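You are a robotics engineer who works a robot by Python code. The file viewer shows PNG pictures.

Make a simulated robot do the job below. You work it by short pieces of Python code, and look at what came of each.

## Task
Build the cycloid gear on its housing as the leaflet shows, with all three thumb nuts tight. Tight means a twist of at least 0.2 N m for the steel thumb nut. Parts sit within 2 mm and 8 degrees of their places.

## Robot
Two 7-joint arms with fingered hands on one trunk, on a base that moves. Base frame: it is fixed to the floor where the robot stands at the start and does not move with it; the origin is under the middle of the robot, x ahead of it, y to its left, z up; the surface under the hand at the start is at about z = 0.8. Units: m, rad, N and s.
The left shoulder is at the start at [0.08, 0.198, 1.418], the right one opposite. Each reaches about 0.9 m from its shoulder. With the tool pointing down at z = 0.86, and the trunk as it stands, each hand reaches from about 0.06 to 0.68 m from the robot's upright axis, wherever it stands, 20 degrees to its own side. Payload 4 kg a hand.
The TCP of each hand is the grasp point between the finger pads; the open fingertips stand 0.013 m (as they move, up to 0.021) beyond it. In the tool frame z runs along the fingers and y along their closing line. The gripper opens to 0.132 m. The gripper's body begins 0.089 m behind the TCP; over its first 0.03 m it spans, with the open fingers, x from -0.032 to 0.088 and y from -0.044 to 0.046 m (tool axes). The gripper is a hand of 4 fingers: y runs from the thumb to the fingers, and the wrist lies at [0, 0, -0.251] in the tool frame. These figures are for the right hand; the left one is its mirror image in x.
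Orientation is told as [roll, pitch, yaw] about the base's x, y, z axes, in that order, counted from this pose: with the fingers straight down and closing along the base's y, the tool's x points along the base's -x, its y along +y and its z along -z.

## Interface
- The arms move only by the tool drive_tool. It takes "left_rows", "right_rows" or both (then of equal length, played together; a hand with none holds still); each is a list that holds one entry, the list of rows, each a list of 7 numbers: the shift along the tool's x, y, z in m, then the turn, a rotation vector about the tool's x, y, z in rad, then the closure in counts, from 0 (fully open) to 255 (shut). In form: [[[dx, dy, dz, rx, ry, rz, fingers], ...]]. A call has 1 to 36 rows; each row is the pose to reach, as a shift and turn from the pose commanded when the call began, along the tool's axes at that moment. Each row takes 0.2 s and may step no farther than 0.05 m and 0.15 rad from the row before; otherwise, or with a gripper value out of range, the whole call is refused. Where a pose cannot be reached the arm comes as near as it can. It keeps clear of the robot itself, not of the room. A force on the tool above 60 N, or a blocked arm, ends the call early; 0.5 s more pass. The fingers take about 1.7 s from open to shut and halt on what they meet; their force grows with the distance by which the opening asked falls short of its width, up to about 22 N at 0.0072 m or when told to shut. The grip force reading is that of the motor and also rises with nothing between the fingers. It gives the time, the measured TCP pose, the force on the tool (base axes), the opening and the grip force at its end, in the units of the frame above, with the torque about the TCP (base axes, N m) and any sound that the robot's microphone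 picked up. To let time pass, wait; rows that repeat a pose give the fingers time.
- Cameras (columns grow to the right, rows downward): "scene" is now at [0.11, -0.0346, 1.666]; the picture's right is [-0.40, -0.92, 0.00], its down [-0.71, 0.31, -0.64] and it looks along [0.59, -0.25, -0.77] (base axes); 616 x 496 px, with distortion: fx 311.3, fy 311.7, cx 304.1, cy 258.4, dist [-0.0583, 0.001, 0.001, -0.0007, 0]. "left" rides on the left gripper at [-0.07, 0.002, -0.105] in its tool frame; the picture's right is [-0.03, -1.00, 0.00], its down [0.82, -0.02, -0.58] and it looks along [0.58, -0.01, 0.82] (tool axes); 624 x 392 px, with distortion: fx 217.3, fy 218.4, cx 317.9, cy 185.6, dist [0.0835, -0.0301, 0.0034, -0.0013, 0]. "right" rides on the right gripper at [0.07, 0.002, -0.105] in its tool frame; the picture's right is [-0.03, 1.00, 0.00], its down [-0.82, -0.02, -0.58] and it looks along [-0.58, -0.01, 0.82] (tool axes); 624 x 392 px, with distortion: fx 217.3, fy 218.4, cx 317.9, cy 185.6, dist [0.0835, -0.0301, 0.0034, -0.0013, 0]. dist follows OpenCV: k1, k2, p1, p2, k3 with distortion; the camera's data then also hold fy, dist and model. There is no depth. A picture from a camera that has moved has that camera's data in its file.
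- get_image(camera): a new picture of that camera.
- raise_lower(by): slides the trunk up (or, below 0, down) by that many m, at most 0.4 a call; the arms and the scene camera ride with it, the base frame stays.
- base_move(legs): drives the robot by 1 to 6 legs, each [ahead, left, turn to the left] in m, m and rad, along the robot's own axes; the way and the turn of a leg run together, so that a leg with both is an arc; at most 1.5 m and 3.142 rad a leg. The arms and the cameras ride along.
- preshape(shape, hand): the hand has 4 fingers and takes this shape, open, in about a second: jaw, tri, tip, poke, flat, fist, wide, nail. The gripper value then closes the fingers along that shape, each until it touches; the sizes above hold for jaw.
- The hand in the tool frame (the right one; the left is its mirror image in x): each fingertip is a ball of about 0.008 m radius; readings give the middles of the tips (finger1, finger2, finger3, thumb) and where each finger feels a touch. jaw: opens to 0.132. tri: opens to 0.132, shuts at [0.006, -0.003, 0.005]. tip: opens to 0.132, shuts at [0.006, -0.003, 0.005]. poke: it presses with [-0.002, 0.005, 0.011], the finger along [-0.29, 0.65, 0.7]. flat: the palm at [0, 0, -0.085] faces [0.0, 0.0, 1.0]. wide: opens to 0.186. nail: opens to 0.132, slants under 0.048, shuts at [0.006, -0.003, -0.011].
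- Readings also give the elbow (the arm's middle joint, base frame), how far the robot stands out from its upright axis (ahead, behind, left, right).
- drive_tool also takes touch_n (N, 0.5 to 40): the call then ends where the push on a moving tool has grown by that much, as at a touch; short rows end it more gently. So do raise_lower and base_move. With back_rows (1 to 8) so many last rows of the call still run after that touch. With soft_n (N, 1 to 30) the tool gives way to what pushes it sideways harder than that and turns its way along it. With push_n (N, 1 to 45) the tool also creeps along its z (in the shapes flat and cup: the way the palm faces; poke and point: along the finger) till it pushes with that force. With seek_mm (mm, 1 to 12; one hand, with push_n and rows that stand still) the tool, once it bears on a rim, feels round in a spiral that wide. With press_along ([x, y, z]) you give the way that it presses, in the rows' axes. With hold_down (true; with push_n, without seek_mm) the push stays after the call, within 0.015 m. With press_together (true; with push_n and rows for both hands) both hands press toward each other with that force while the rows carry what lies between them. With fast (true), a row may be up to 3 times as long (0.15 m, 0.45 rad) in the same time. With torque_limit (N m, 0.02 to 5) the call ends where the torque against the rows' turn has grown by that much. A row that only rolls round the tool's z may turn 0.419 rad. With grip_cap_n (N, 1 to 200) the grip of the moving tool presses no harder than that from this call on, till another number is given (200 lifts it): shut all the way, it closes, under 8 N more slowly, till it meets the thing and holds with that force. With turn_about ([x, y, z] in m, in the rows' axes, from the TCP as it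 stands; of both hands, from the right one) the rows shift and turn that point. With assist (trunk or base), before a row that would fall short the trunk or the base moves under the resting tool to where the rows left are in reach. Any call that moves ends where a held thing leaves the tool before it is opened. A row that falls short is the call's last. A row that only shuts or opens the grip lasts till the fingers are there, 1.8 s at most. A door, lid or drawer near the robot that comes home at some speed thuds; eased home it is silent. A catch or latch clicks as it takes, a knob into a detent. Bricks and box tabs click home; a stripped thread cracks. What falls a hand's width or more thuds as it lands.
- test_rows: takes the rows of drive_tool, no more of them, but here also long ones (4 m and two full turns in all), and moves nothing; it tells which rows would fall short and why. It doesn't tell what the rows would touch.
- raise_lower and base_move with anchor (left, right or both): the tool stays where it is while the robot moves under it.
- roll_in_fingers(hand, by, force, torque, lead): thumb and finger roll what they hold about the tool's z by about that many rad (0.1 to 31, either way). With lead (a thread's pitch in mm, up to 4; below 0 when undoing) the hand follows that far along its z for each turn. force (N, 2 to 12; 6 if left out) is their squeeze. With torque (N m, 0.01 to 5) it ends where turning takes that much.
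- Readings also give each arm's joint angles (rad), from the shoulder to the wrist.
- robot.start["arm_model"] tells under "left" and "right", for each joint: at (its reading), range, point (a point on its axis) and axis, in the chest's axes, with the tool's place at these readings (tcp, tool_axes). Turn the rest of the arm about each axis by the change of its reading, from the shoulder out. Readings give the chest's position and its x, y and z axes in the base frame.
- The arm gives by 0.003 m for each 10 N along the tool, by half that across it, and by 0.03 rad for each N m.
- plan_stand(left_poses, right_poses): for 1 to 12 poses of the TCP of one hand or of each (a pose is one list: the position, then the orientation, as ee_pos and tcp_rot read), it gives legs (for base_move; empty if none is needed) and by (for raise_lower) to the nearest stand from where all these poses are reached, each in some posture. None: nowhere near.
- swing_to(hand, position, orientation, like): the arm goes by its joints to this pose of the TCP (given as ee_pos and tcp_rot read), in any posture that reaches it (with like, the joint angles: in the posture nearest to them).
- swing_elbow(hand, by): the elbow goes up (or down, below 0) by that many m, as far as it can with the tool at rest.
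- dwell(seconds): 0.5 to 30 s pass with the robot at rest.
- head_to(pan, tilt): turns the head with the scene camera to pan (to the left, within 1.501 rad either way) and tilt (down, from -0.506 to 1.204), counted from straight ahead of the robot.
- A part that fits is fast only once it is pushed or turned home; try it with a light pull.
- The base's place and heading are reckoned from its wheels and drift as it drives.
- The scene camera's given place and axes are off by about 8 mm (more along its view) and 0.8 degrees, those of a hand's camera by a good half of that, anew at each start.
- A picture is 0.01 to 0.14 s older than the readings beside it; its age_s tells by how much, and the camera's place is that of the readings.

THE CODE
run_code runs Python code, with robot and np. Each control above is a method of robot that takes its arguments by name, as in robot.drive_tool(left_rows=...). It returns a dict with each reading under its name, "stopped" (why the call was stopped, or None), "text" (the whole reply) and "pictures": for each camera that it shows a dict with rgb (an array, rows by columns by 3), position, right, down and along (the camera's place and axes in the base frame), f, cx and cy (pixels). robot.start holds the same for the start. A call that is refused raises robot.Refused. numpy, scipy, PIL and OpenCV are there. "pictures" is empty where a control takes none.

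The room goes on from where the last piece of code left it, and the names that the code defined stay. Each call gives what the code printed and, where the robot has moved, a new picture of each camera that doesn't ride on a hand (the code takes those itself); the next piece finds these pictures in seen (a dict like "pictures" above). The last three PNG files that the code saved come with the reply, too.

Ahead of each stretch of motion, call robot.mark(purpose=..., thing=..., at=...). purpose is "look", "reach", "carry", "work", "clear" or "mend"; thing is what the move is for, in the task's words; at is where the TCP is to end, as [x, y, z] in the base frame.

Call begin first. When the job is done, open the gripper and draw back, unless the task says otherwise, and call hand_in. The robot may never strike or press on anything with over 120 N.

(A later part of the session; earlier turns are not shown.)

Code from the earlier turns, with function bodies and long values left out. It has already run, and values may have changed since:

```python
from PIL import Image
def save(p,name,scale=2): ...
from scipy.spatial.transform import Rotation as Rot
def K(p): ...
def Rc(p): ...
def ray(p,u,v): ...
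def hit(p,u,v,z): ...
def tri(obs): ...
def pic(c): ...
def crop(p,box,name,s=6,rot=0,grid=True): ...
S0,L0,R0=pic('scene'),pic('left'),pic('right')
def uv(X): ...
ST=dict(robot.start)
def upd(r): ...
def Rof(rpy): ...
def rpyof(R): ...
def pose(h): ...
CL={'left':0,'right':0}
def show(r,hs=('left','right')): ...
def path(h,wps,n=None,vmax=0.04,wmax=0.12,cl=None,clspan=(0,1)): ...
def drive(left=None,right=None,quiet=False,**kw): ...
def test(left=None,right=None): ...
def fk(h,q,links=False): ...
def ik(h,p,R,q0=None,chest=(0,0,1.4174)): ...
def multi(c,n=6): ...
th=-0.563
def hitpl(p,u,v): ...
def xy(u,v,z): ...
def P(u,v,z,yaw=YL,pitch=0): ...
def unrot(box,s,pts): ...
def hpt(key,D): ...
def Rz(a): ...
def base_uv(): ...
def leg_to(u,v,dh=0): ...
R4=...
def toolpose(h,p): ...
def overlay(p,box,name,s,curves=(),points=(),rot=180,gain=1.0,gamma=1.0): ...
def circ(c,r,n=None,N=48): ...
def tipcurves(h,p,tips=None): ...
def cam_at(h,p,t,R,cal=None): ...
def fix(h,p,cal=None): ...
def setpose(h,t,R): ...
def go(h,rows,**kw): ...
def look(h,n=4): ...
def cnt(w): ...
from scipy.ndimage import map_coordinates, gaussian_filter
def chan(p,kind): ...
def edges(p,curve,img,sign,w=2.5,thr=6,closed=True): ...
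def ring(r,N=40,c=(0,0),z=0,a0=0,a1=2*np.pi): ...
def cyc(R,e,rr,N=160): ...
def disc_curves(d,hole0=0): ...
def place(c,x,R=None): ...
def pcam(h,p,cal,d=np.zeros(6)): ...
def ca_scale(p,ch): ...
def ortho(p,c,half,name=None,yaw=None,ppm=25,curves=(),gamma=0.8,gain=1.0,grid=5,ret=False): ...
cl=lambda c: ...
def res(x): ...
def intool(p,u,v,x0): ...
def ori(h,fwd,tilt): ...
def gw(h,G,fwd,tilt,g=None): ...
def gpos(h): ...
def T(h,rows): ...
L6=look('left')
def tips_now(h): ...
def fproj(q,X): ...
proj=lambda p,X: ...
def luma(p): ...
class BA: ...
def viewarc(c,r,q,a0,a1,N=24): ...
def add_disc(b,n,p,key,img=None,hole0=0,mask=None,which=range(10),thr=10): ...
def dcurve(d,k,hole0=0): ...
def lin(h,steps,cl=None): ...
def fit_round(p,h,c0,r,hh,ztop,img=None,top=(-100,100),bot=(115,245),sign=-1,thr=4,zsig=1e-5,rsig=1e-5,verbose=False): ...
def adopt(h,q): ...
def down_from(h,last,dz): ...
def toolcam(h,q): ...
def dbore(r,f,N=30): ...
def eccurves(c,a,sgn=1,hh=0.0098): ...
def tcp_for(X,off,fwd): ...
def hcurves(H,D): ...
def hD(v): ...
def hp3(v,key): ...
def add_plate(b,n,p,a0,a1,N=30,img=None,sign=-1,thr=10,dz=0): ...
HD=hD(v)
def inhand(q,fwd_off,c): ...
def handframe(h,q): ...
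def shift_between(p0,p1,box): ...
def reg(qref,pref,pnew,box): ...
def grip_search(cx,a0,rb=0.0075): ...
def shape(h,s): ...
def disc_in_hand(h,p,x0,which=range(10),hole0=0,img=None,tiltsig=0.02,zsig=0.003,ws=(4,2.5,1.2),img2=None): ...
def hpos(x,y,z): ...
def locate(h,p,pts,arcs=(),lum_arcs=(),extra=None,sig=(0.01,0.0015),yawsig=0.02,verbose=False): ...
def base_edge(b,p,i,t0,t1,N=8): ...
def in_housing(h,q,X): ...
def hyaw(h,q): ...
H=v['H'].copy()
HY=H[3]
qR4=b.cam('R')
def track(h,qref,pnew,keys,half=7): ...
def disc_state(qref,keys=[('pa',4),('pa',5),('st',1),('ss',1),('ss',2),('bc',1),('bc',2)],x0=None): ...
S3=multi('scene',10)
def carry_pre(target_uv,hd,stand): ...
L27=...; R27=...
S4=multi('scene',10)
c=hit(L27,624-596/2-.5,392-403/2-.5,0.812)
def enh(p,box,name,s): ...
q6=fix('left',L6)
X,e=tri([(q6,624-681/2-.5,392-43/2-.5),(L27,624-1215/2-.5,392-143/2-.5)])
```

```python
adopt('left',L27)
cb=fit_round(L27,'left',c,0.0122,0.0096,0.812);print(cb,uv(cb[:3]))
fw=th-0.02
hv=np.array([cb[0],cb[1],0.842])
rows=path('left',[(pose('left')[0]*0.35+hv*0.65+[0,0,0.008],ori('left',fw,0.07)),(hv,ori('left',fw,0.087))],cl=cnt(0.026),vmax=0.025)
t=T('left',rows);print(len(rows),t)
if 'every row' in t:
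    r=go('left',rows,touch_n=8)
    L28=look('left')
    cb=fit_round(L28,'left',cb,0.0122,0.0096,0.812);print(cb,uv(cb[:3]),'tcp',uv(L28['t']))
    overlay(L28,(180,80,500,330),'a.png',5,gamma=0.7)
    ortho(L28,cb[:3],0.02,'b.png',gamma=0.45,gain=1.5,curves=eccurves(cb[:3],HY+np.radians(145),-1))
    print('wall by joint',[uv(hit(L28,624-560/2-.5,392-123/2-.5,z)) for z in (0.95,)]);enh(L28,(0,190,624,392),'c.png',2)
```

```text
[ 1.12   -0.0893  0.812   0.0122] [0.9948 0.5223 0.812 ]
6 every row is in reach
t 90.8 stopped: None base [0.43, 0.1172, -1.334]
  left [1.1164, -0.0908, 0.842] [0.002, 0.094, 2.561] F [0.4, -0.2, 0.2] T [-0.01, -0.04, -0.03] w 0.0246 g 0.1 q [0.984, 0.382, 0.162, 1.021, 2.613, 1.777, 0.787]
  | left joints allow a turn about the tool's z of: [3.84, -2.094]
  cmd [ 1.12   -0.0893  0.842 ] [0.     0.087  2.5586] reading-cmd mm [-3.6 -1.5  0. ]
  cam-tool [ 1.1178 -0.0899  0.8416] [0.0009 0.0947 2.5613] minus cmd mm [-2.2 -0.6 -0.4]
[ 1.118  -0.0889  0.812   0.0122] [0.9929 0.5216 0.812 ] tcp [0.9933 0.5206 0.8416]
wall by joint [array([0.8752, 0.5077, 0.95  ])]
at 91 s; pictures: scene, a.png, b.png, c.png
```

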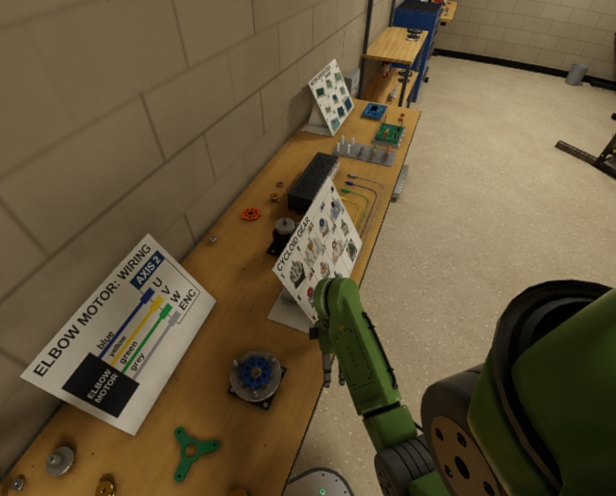

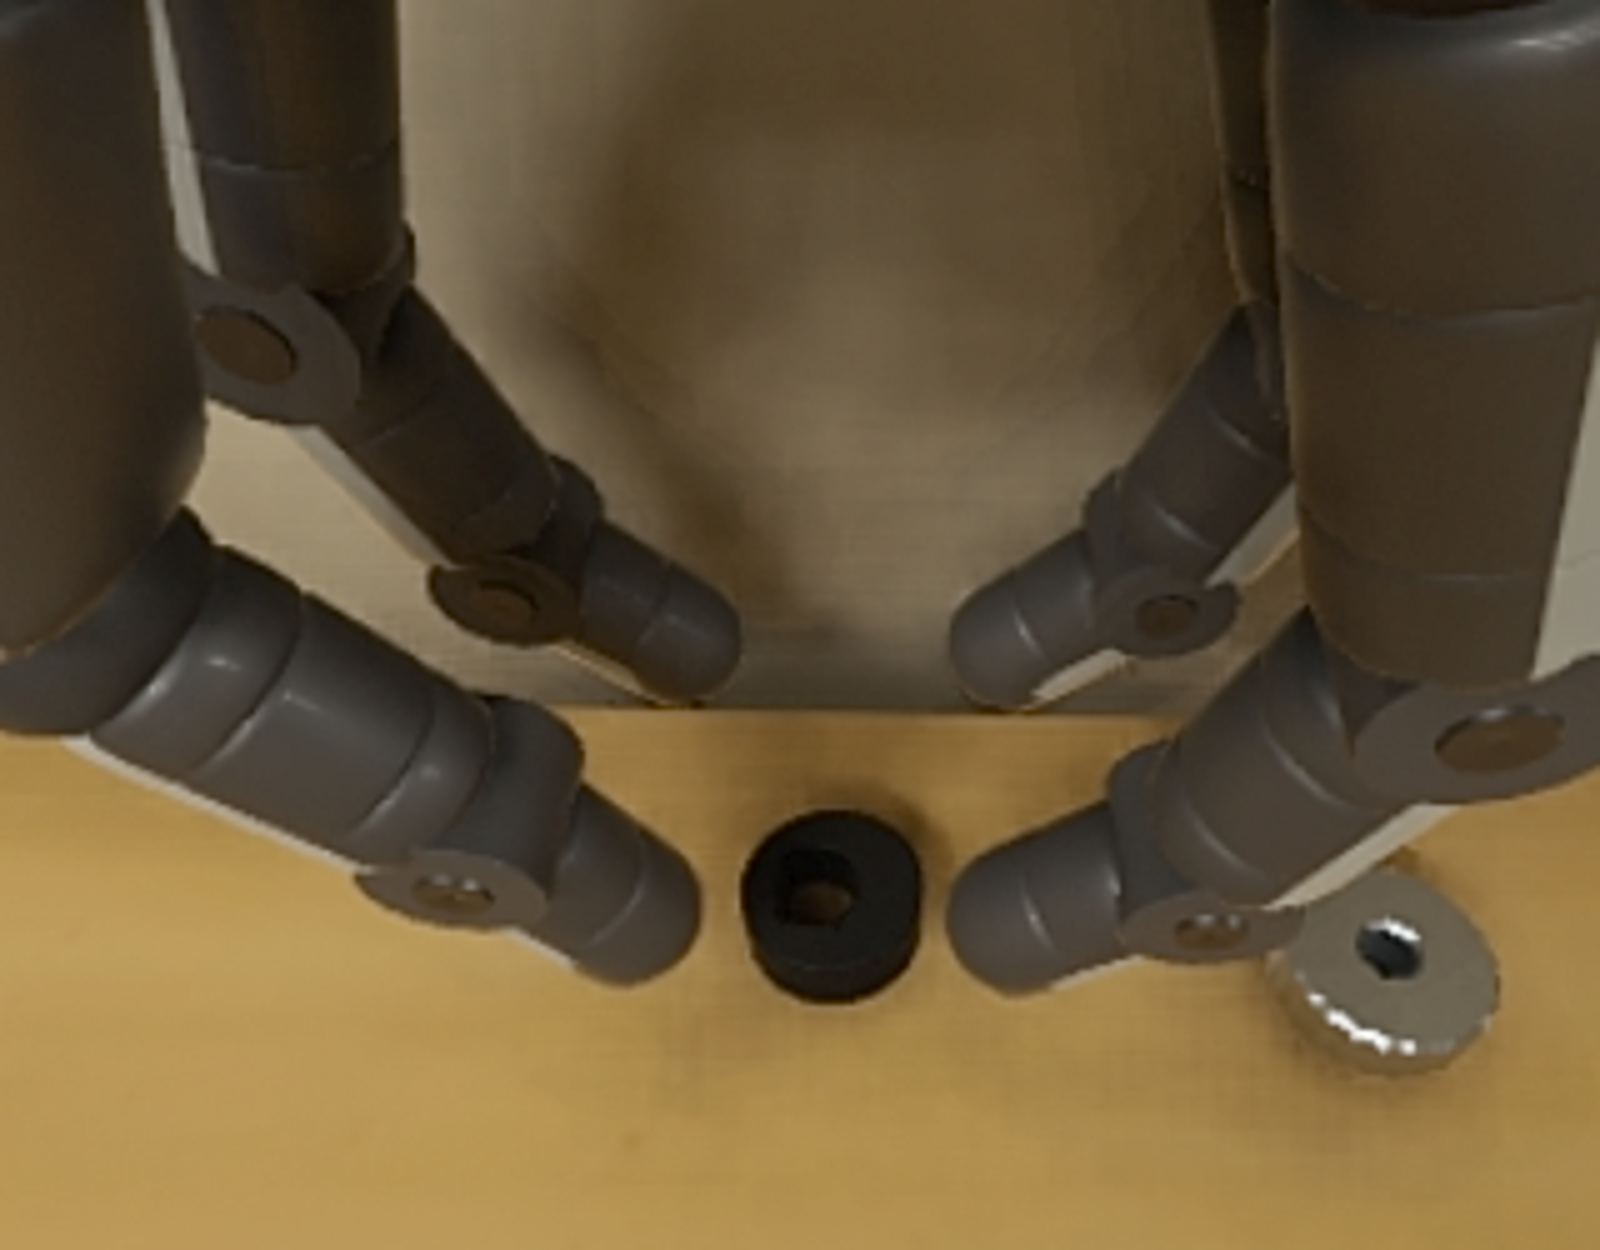

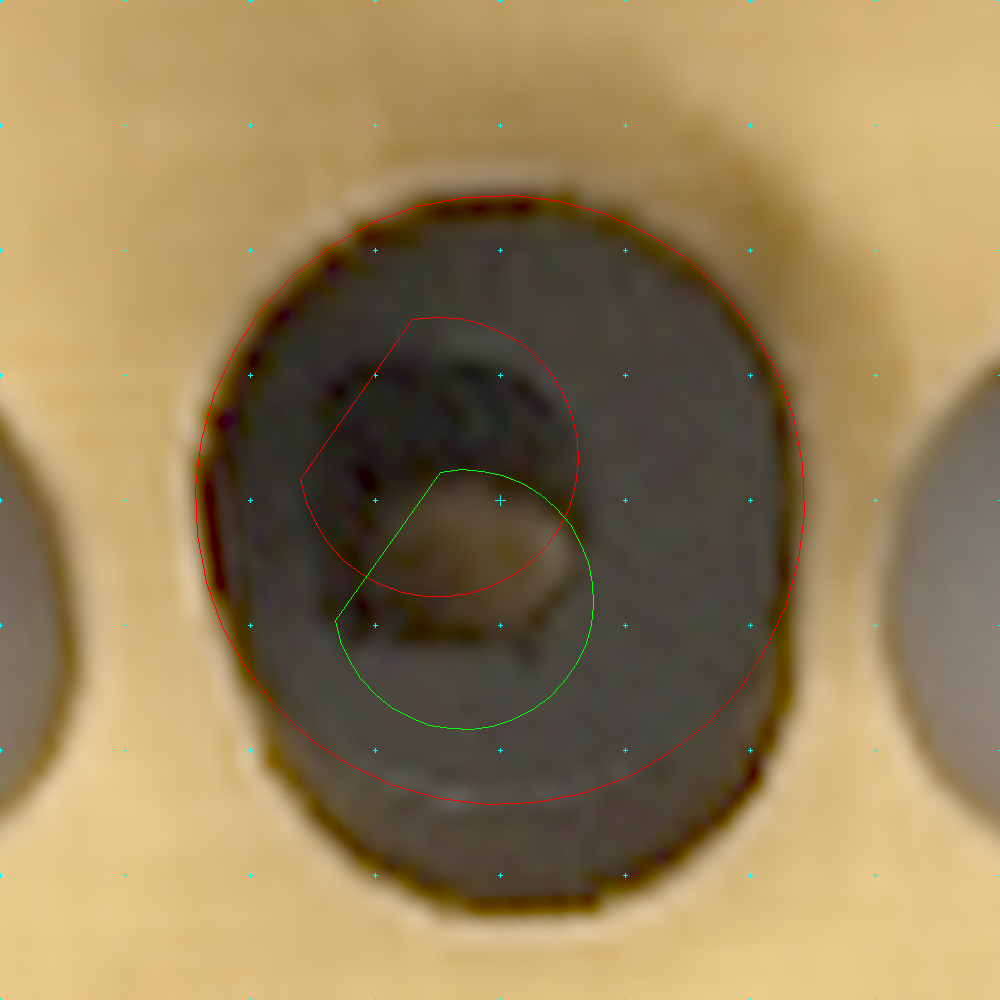

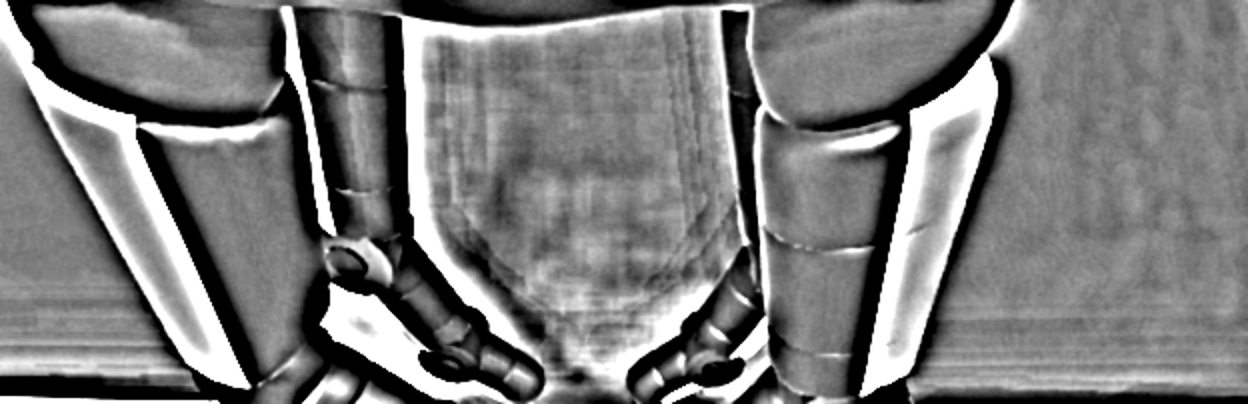

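```python
adopt('left',L28)
p1=np.array([cb[0],cb[1],0.8190]);bk=xy(-1,0,0)
rows=path('left',[(p1,ori('left',fw,0.087))],n=4)
def chain(h,rows,wps,**kw):
    """append a path that starts where rows end"""
    p0,R0=pose(h);c0=CL[h];l=rows[-1]
    setpose(h,p0+R0@np.array(l[:3]),R0@Rot.from_rotvec(l[3:6]).as_matrix());CL[h]=l[6];p1,R1=pose(h)
    more=path(h,wps,**kw);setpose(h,p0,R0);CL[h]=c0
    return rows+[[*map(float,R0.T@(p1+R1@np.array(m[:3])-p0)),*map(float,Rot.from_matrix(R0.T@R1@Rot.from_rotvec(m[3:6]).as_matrix()).as_rotvec()),m[6]] for m in more]
rows=chain('left',rows,[(p1,ori('left',fw,0.087))],n=2,cl=cnt(0.009))
fw2=fw-np.radians(20);p2=p1+bk*0.027;p2[2]=0.8165
rows=chain('left',rows,[(p1+bk*0.015-[0,0,0.0008],ori('left',fw-0.1,0.055)),(p2,ori('left',fw2,0))],n=7)
rows=chain('left',rows,[(p2-Rz(fw2)@[-0.0015,0,0]-[0,0,0.001],ori('left',fw2,0))],n=1)
print(len(rows),T('left',rows))
r=go('left',rows,touch_n=6)
L29=look('left')
overlay(L29,(260,110,420,250),'a.png',8,[cl(ring(0.0122))+L29['t']+L29['R']@[0,0,0.003]],gamma=0.55)
```

```text
14 every row is in reach
t 95.5 stopped: None base [0.43, 0.1172, -1.334]
  left [1.0942, -0.0753, 0.8153] [0.002, 0.0, 2.209] F [0.5, -0.2, -0.3] T [-0.01, -0.02, 0.0] w 0.0089 g 0.1 q [0.986, 0.398, 0.145, 0.937, 2.59, 1.784, 0.433]
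  | left joints allow a turn about the tool's z of: [3.491, -2.443]
  cmd [ 1.096  -0.0756  0.8155] [0.     0.     2.2095] reading-cmd mm [-1.8  0.3 -0.2]
  cam-tool [ 1.0955 -0.076   0.8162] [0.0019 0.0012 2.2115] minus cmd mm [-0.6 -0.4  0.7]
at 96 s; pictures: scene, a.png
```

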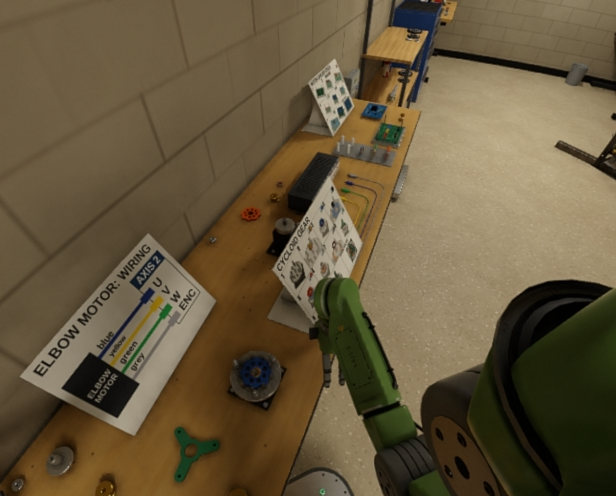

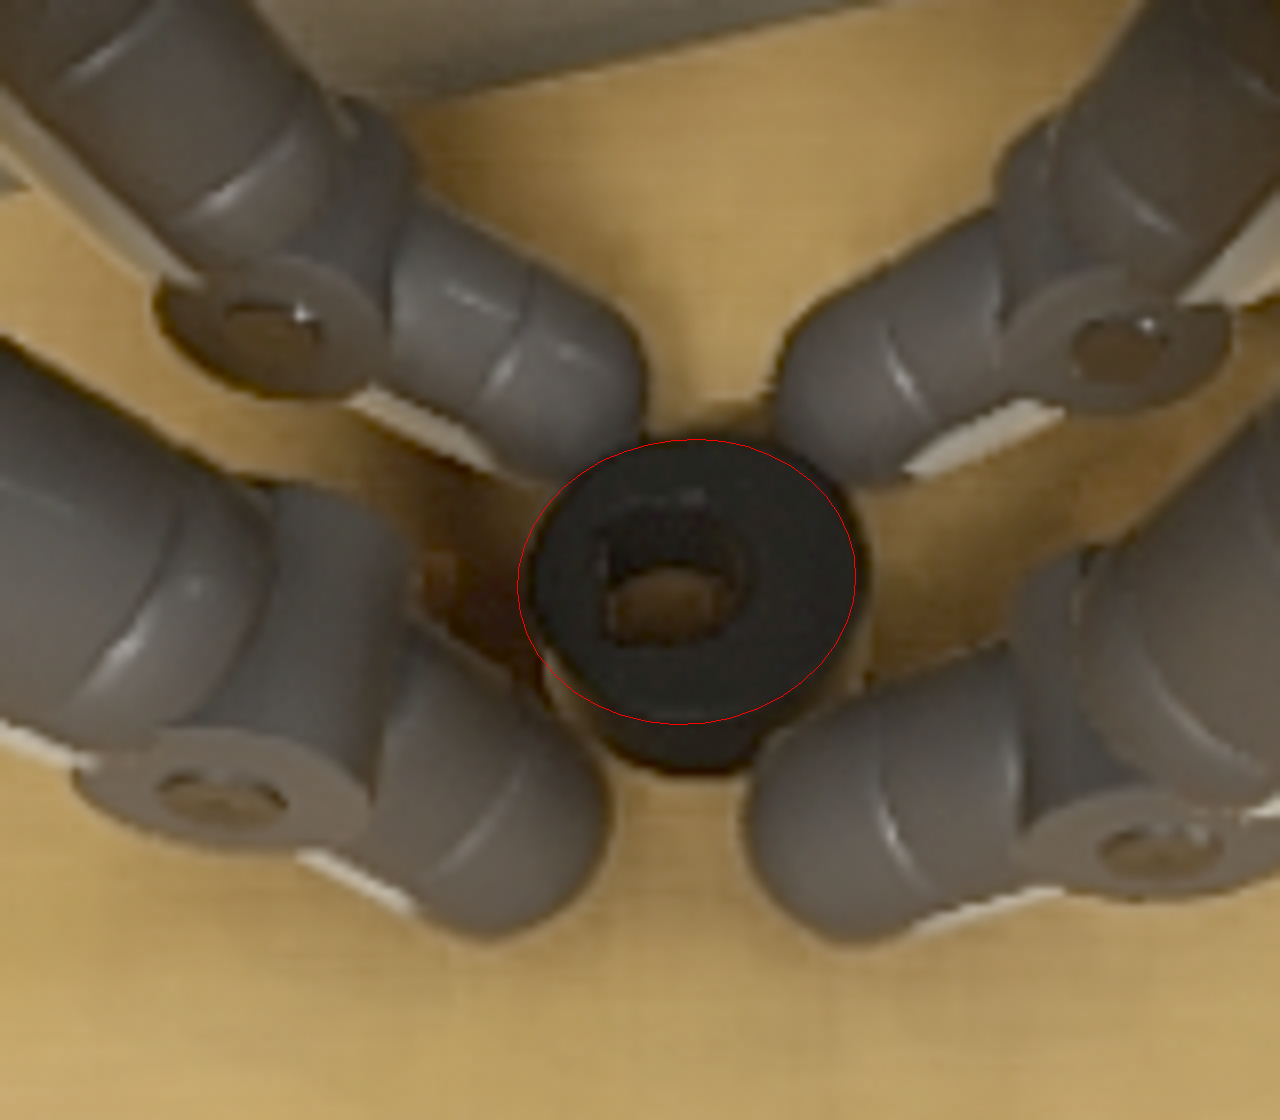

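```python
A=handframe('left',L29);d=A@[0.0007,0,-0.0008]
r=go('left',lin('left',[d])+lin('left',[d,d],255),grip_cap_n=7,push_n=3);print(r['left_fingertips'])
r=go('left',lin('left',[[0,0,0]],255),grip_cap_n=22)
robot.mark(purpose='carry',thing='black eccentric',at=list(H[:3]+[0,0,0.025]))
r=go('left',lin('left',[[0,0,0.004],[0,0,0.011]],255));print(r['left_fingertips'])
L30=look('left',10)
overlay(L30,(260,110,420,250),'a.png',8,[cl(ring(0.0122))+L30['t']+L30['R']@[0,0,0.003]],gamma=0.55)
ortho(toolcam('left',L30),np.array([0,0,-0.0025]),0.016,'b.png',yaw=0,ppm=32,curves=eccurves(np.array([0,0,-0.0025]),np.radians(180),-1),gamma=0.5,gain=2.5)
```

```text
t 96.9 stopped: None base [0.43, 0.1172, -1.334]
  left [1.0948, -0.0767, 0.8139] [0.003, 0.003, 2.211] F [0.4, 1.3, 2.1] T [0.02, -0.02, 0.0] w 0.0 g 7.0 q [0.983, 0.4, 0.141, 0.932, 2.594, 1.773, 0.442]
  | left joints allow a turn about the tool's z of: [3.491, -2.443]
[[-0.0183, 0.0046, 0.0036], [0.0179, 0.0059, 0.0053], [0.0183, -0.0047, 0.0041], [-0.0187, -0.0026, 0.0059]]
t 97.6 stopped: None base [0.43, 0.1172, -1.334]
  left [1.0955, -0.0767, 0.8139] [0.003, 0.003, 2.211] F [0.9, 0.2, 1.2] T [-0.01, -0.06, -0.01] w 0.0 g 21.7 q [0.983, 0.4, 0.141, 0.932, 2.595, 1.773, 0.44]
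  | left joints allow a turn about the tool's z of: [3.491, -2.443]
  cmd [ 1.0948 -0.0767  0.8139] [0.003 0.003 2.211] reading-cmd mm [0.7 0.  0. ]
t 98.5 stopped: None base [0.43, 0.1172, -1.334]
  left [1.0942, -0.0762, 0.8237] [0.003, 0.003, 2.211] F [-0.7, -0.5, -0.3] T [0.0, -0.02, -0.03] w 0.0 g 22.2 q [0.984, 0.379, 0.169, 0.962, 2.571, 1.824, 0.415]
  | left joints allow a turn about the tool's z of: [3.491, -2.443]
  cmd [ 1.0948 -0.0767  0.8249] [0.003 0.003 2.211] reading-cmd mm [-0.6  0.5 -1.2]
[[-0.0173, 0.0041, 0.004], [0.0178, 0.0049, 0.0038], [0.0183, -0.0039, 0.0045], [-0.0185, -0.0021, 0.0042]]
  cam-tool [ 1.0955 -0.0761  0.825 ] [0.0013 0.0037 2.2119] minus cmd mm [0.7 0.6 0.1]
at 98 s; pictures: scene, a.png, b.png
```

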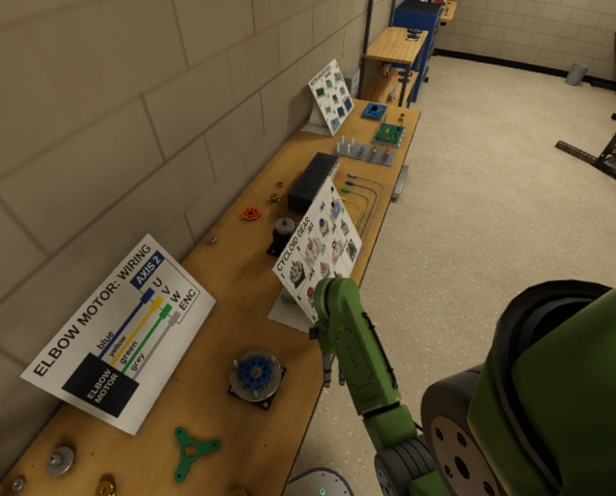

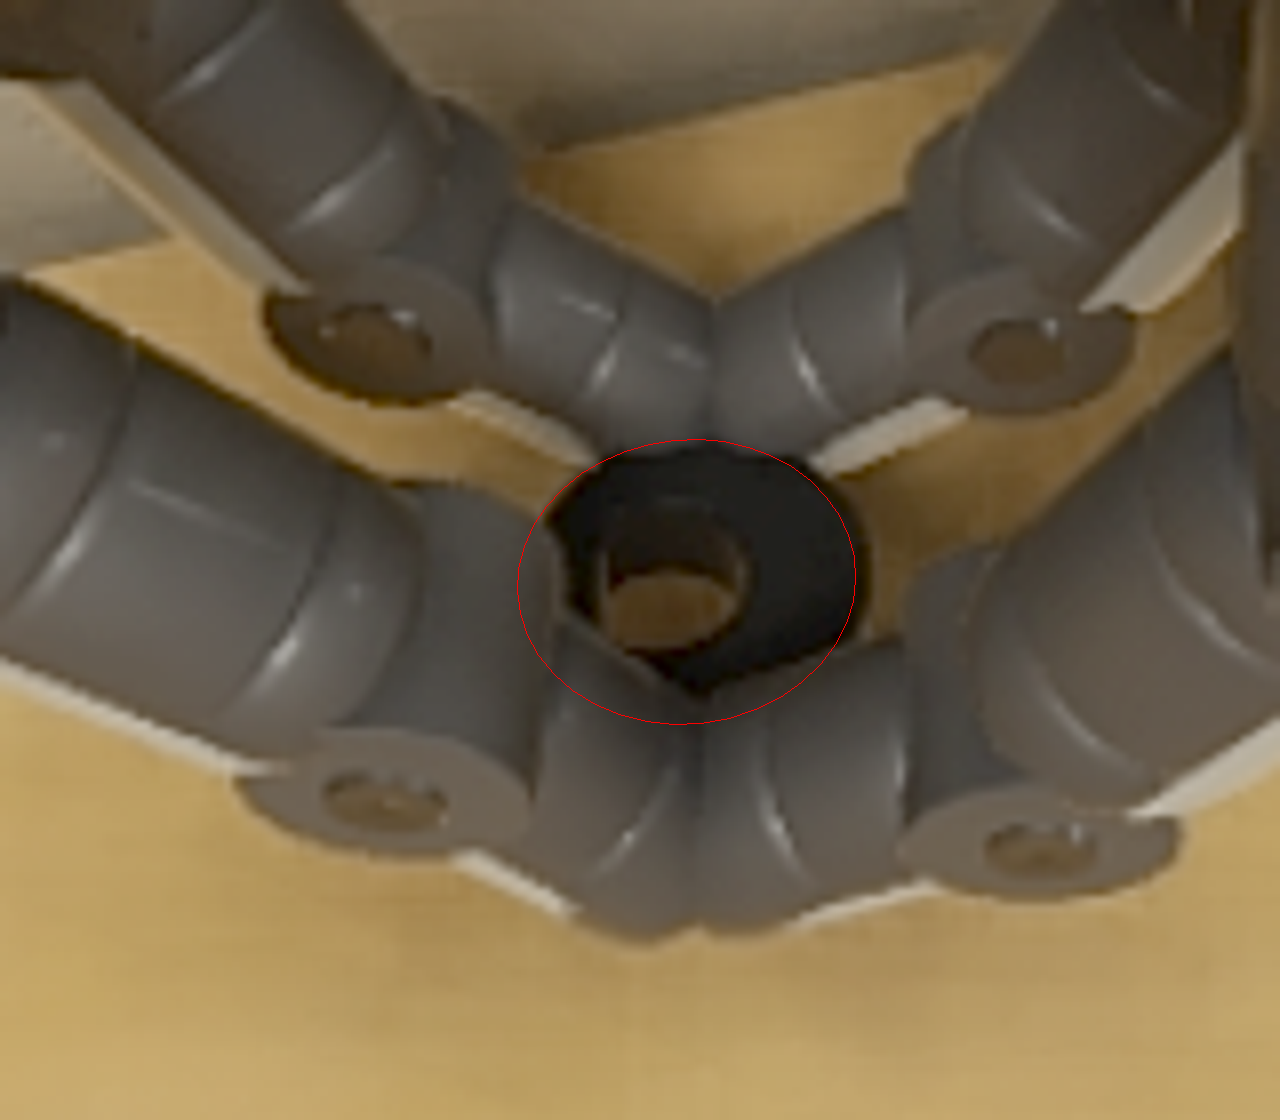

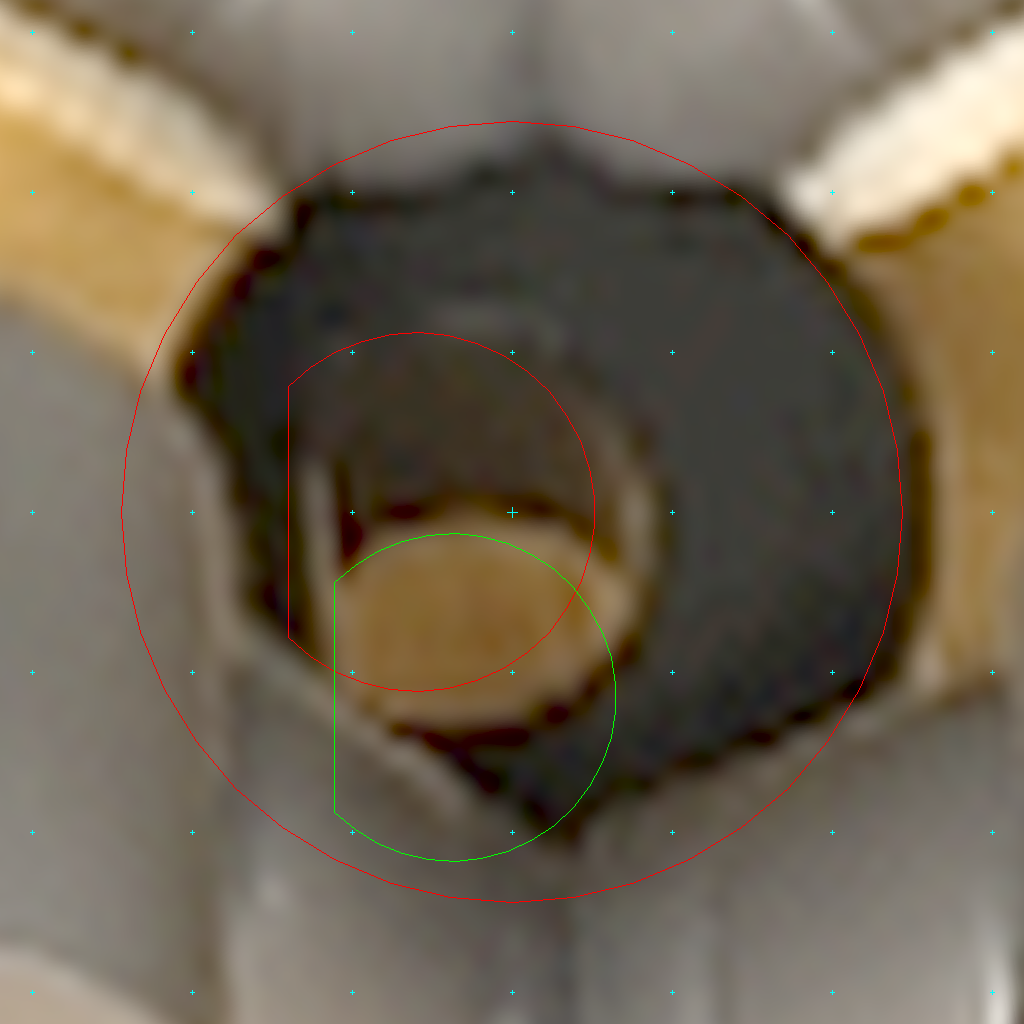

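```python
def rehome(qref_raw,qref,pnew,box):
    """housing pose after a base move, from the right hand's unchanged view"""
    s,cc=shift_between(qref_raw,pnew,box);t0,R0=toolpose('right',qref_raw.get('raw',qref_raw));t1,R1=toolpose('right',pnew['raw'])
    dy=np.arctan2(*(R1@R0.T)[[1,0],0]);Hn=np.r_[t1+Rz(dy)@(H[:3]-t0),H[3]+dy];Hn[2]=H[2];print(s,cc,Hn);return Hn
H_A=H.copy();qR4_A=qR4
Hn=rehome(R4,qR4,R27,(275,210,400,250))
def moveframe(q,H0,H1):
    q=dict(q);M=Rz(H1[3]-H0[3])
    for k in('position','t'): q[k]=H1[:3]+M@(q[k]-H0[:3])
    for k in('right','down','along','R'): q[k]=M@q[k]
    return q
qR4=moveframe(qR4,H,Hn);H=Hn;HY=H[3];HF=HY+np.pi/2
adopt('left',L30)
BO=np.array([-0.0019,-0.0005,-0.0122]);fw=HF-np.radians(184)
f0=ST['left_tcp_rot'][2]-np.pi;tg=tcp_for(hpos(0,0,0.058),BO,fw);p0=pose('left')[0]
fr=lambda a:ori('left',f0+a*(fw-f0),0)
rows=path('left',[(xy(0.935,0.515,0.875),fr(0.06)),(xy(0.83,0.47,0.925),fr(0.25)),(xy(0.68,0.28,0.935),fr(0.62)),(tg,fr(1))],vmax=0.034,wmax=0.13)
t=T('left',rows);print(len(rows),t)
if 'every row' in t:
    r=go('left',rows)
    L31=look('left');R31=look('right');qR=reg(qR4,R4,R31,(275,210,400,250))
    overlay(L31,(200,0,470,230),'a.png',6,hcurves(H,HD),gamma=0.8)
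    overlay(qR,(270,240,400,385),'b.png',8,hcurves(H,HD),gamma=0.8)
```

```text
[0.5687 0.469 ] 0.9536817699049508 [ 0.491  -0.3018  0.8507 -2.1488]
25 every row is in reach
t 101.9 stopped: stopped in row 15 (left hand): the arm was blocked (arm near the robot's body); the commanded pose is now the measured one base [0.43, 0.1172, -1.334]
  left [0.7737, -0.1, 0.9331] [0.004, -0.013, 0.686] F [-0.3, 0.8, -0.9] T [-0.01, 0.01, 0.01] w 0.0 g 21.9 q [0.367, -0.733, 0.789, 1.841, 2.187, 2.44, -0.86]
  | left joints allow a turn about the tool's z of: [0.0, -4.189]
  | stops so far: 1
  | stopped in row 15 (left hand): the arm was blocked (arm near the robot's body); the commanded pose is now the measured one
  cam-tool [ 0.7746 -0.0996  0.9327] [ 0.0028 -0.0124  0.6857] minus cmd mm [ 0.9  0.4 -0.4]
  cam-tool [ 0.296  -0.3049  0.8984] [ 0.0068  0.0029 -0.0493] minus cmd mm [-3.4 -0.2 -3. ]
  shift [0.3808 1.4758] 0.951
at 102 s; pictures: scene, a.png, b.png
```

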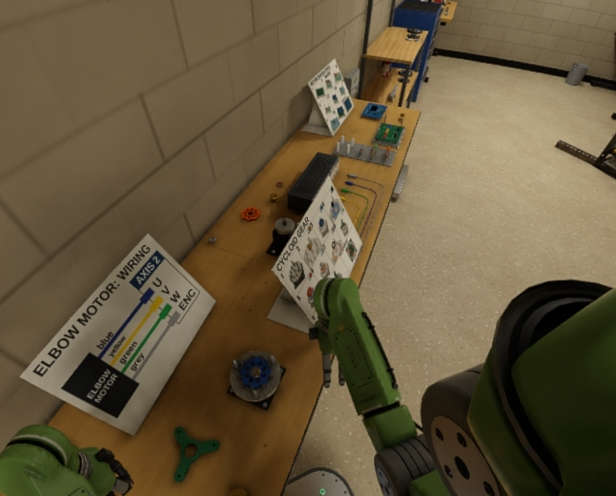

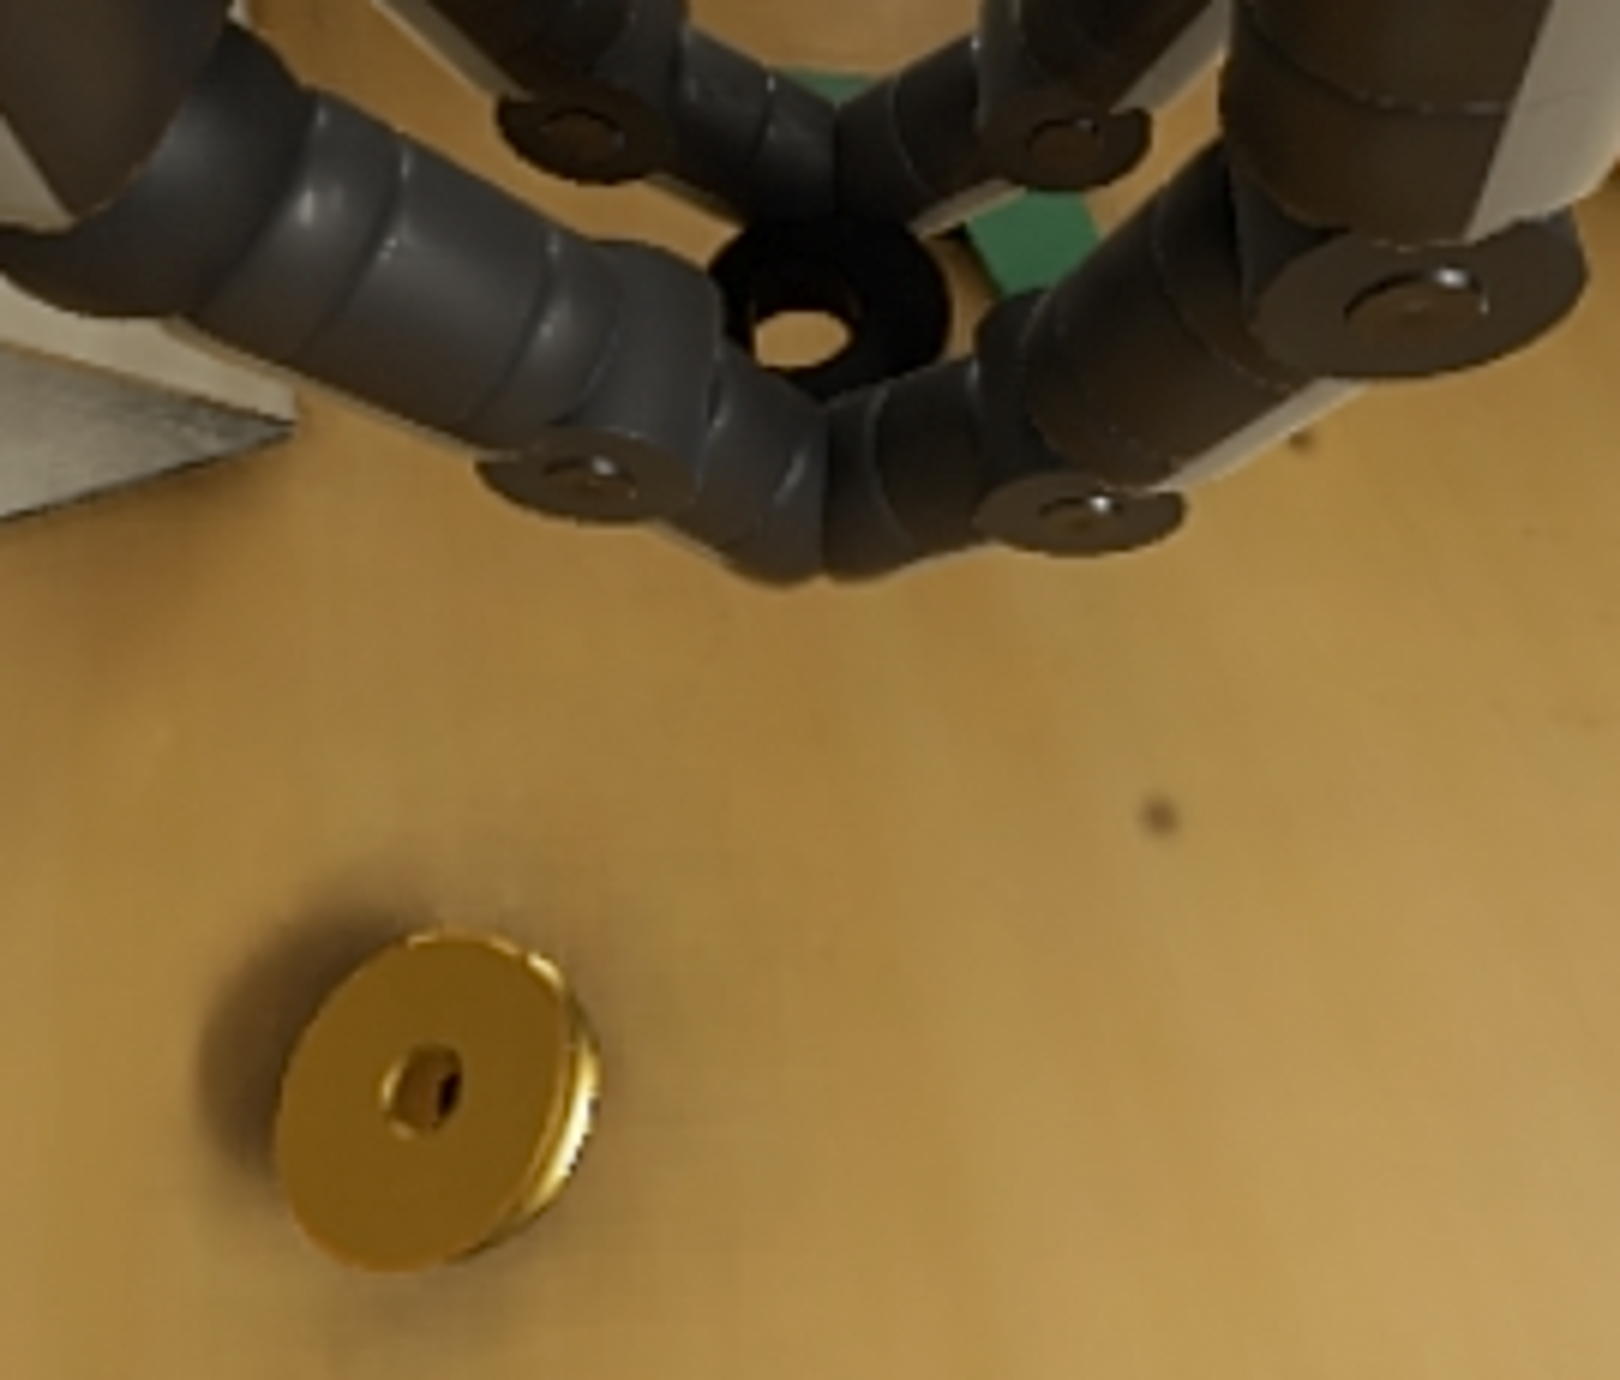

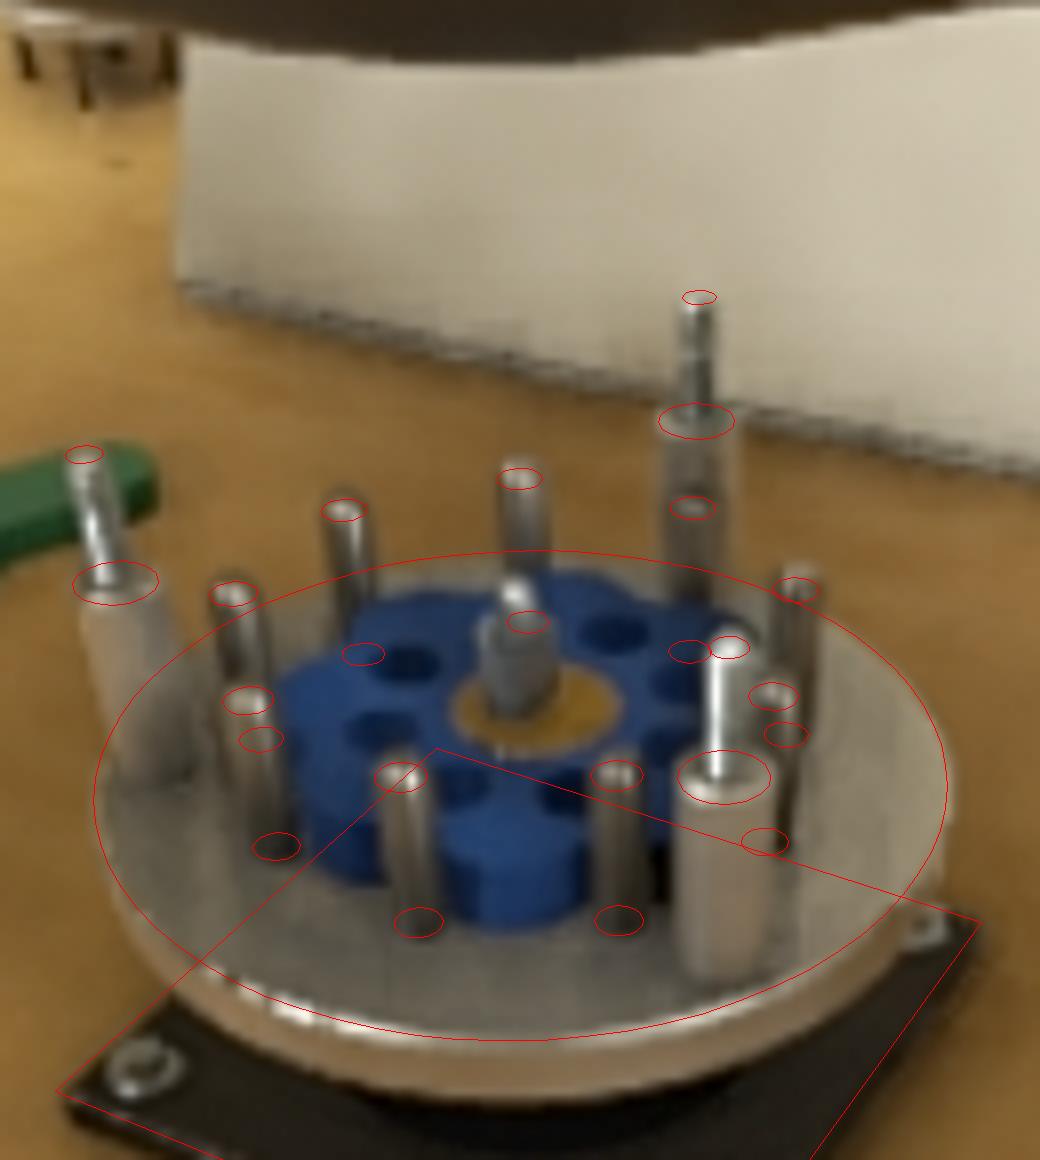

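```python
adopt('left',L31);setpose('left',pose('left')[0],L31['R'])
f0=ST['left_tcp_rot'][2]-np.pi
rows=path('left',[(xy(0.742,0.265,0.928),fr(0.1)),(xy(0.70,0.13,0.928),fr(0.55)),(tg,fr(1))],vmax=0.028,wmax=0.11)
t=T('left',rows);print(len(rows),t)
if 'every row' in t:
    r=go('left',rows)
    L31=look('left');R31=look('right');qR=reg(qR4,R4,R31,(275,210,400,250))
    overlay(L31,(200,0,470,230),'a.png',6,hcurves(H,HD),gamma=0.8)
    overlay(qR,(270,240,400,385),'b.png',8,hcurves(H,HD),gamma=0.8)
```

```text
15 every row is in reach
t 106.0 stopped: None base [0.43, 0.1172, -1.334]
  left [0.4927, -0.3004, 0.9203] [0.005, 0.001, -0.648] F [0.5, -0.2, 0.1] T [-0.01, 0.02, 0.01] w 0.0 g 22.0 q [-0.595, -0.08, 0.7, 1.211, 2.286, 2.321, -1.145]
  | left joints allow a turn about the tool's z of: [1.92, -4.189]
  | stops so far: 1
  cmd [ 0.4917 -0.3     0.9209] [ 0.      0.     -0.6478] reading-cmd mm [ 1.  -0.4 -0.6]
  cam-tool [ 0.4921 -0.3019  0.9212] [ 0.0024  0.0031 -0.6464] minus cmd mm [ 0.4 -1.9  0.3]
  cam-tool [ 0.2949 -0.3035  0.8981] [ 0.0091  0.0024 -0.0488] minus cmd mm [-4.5  1.2 -3.3]
  shift [0.7335 1.5915] 0.969
at 106 s; pictures: scene, a.png, b.png
```

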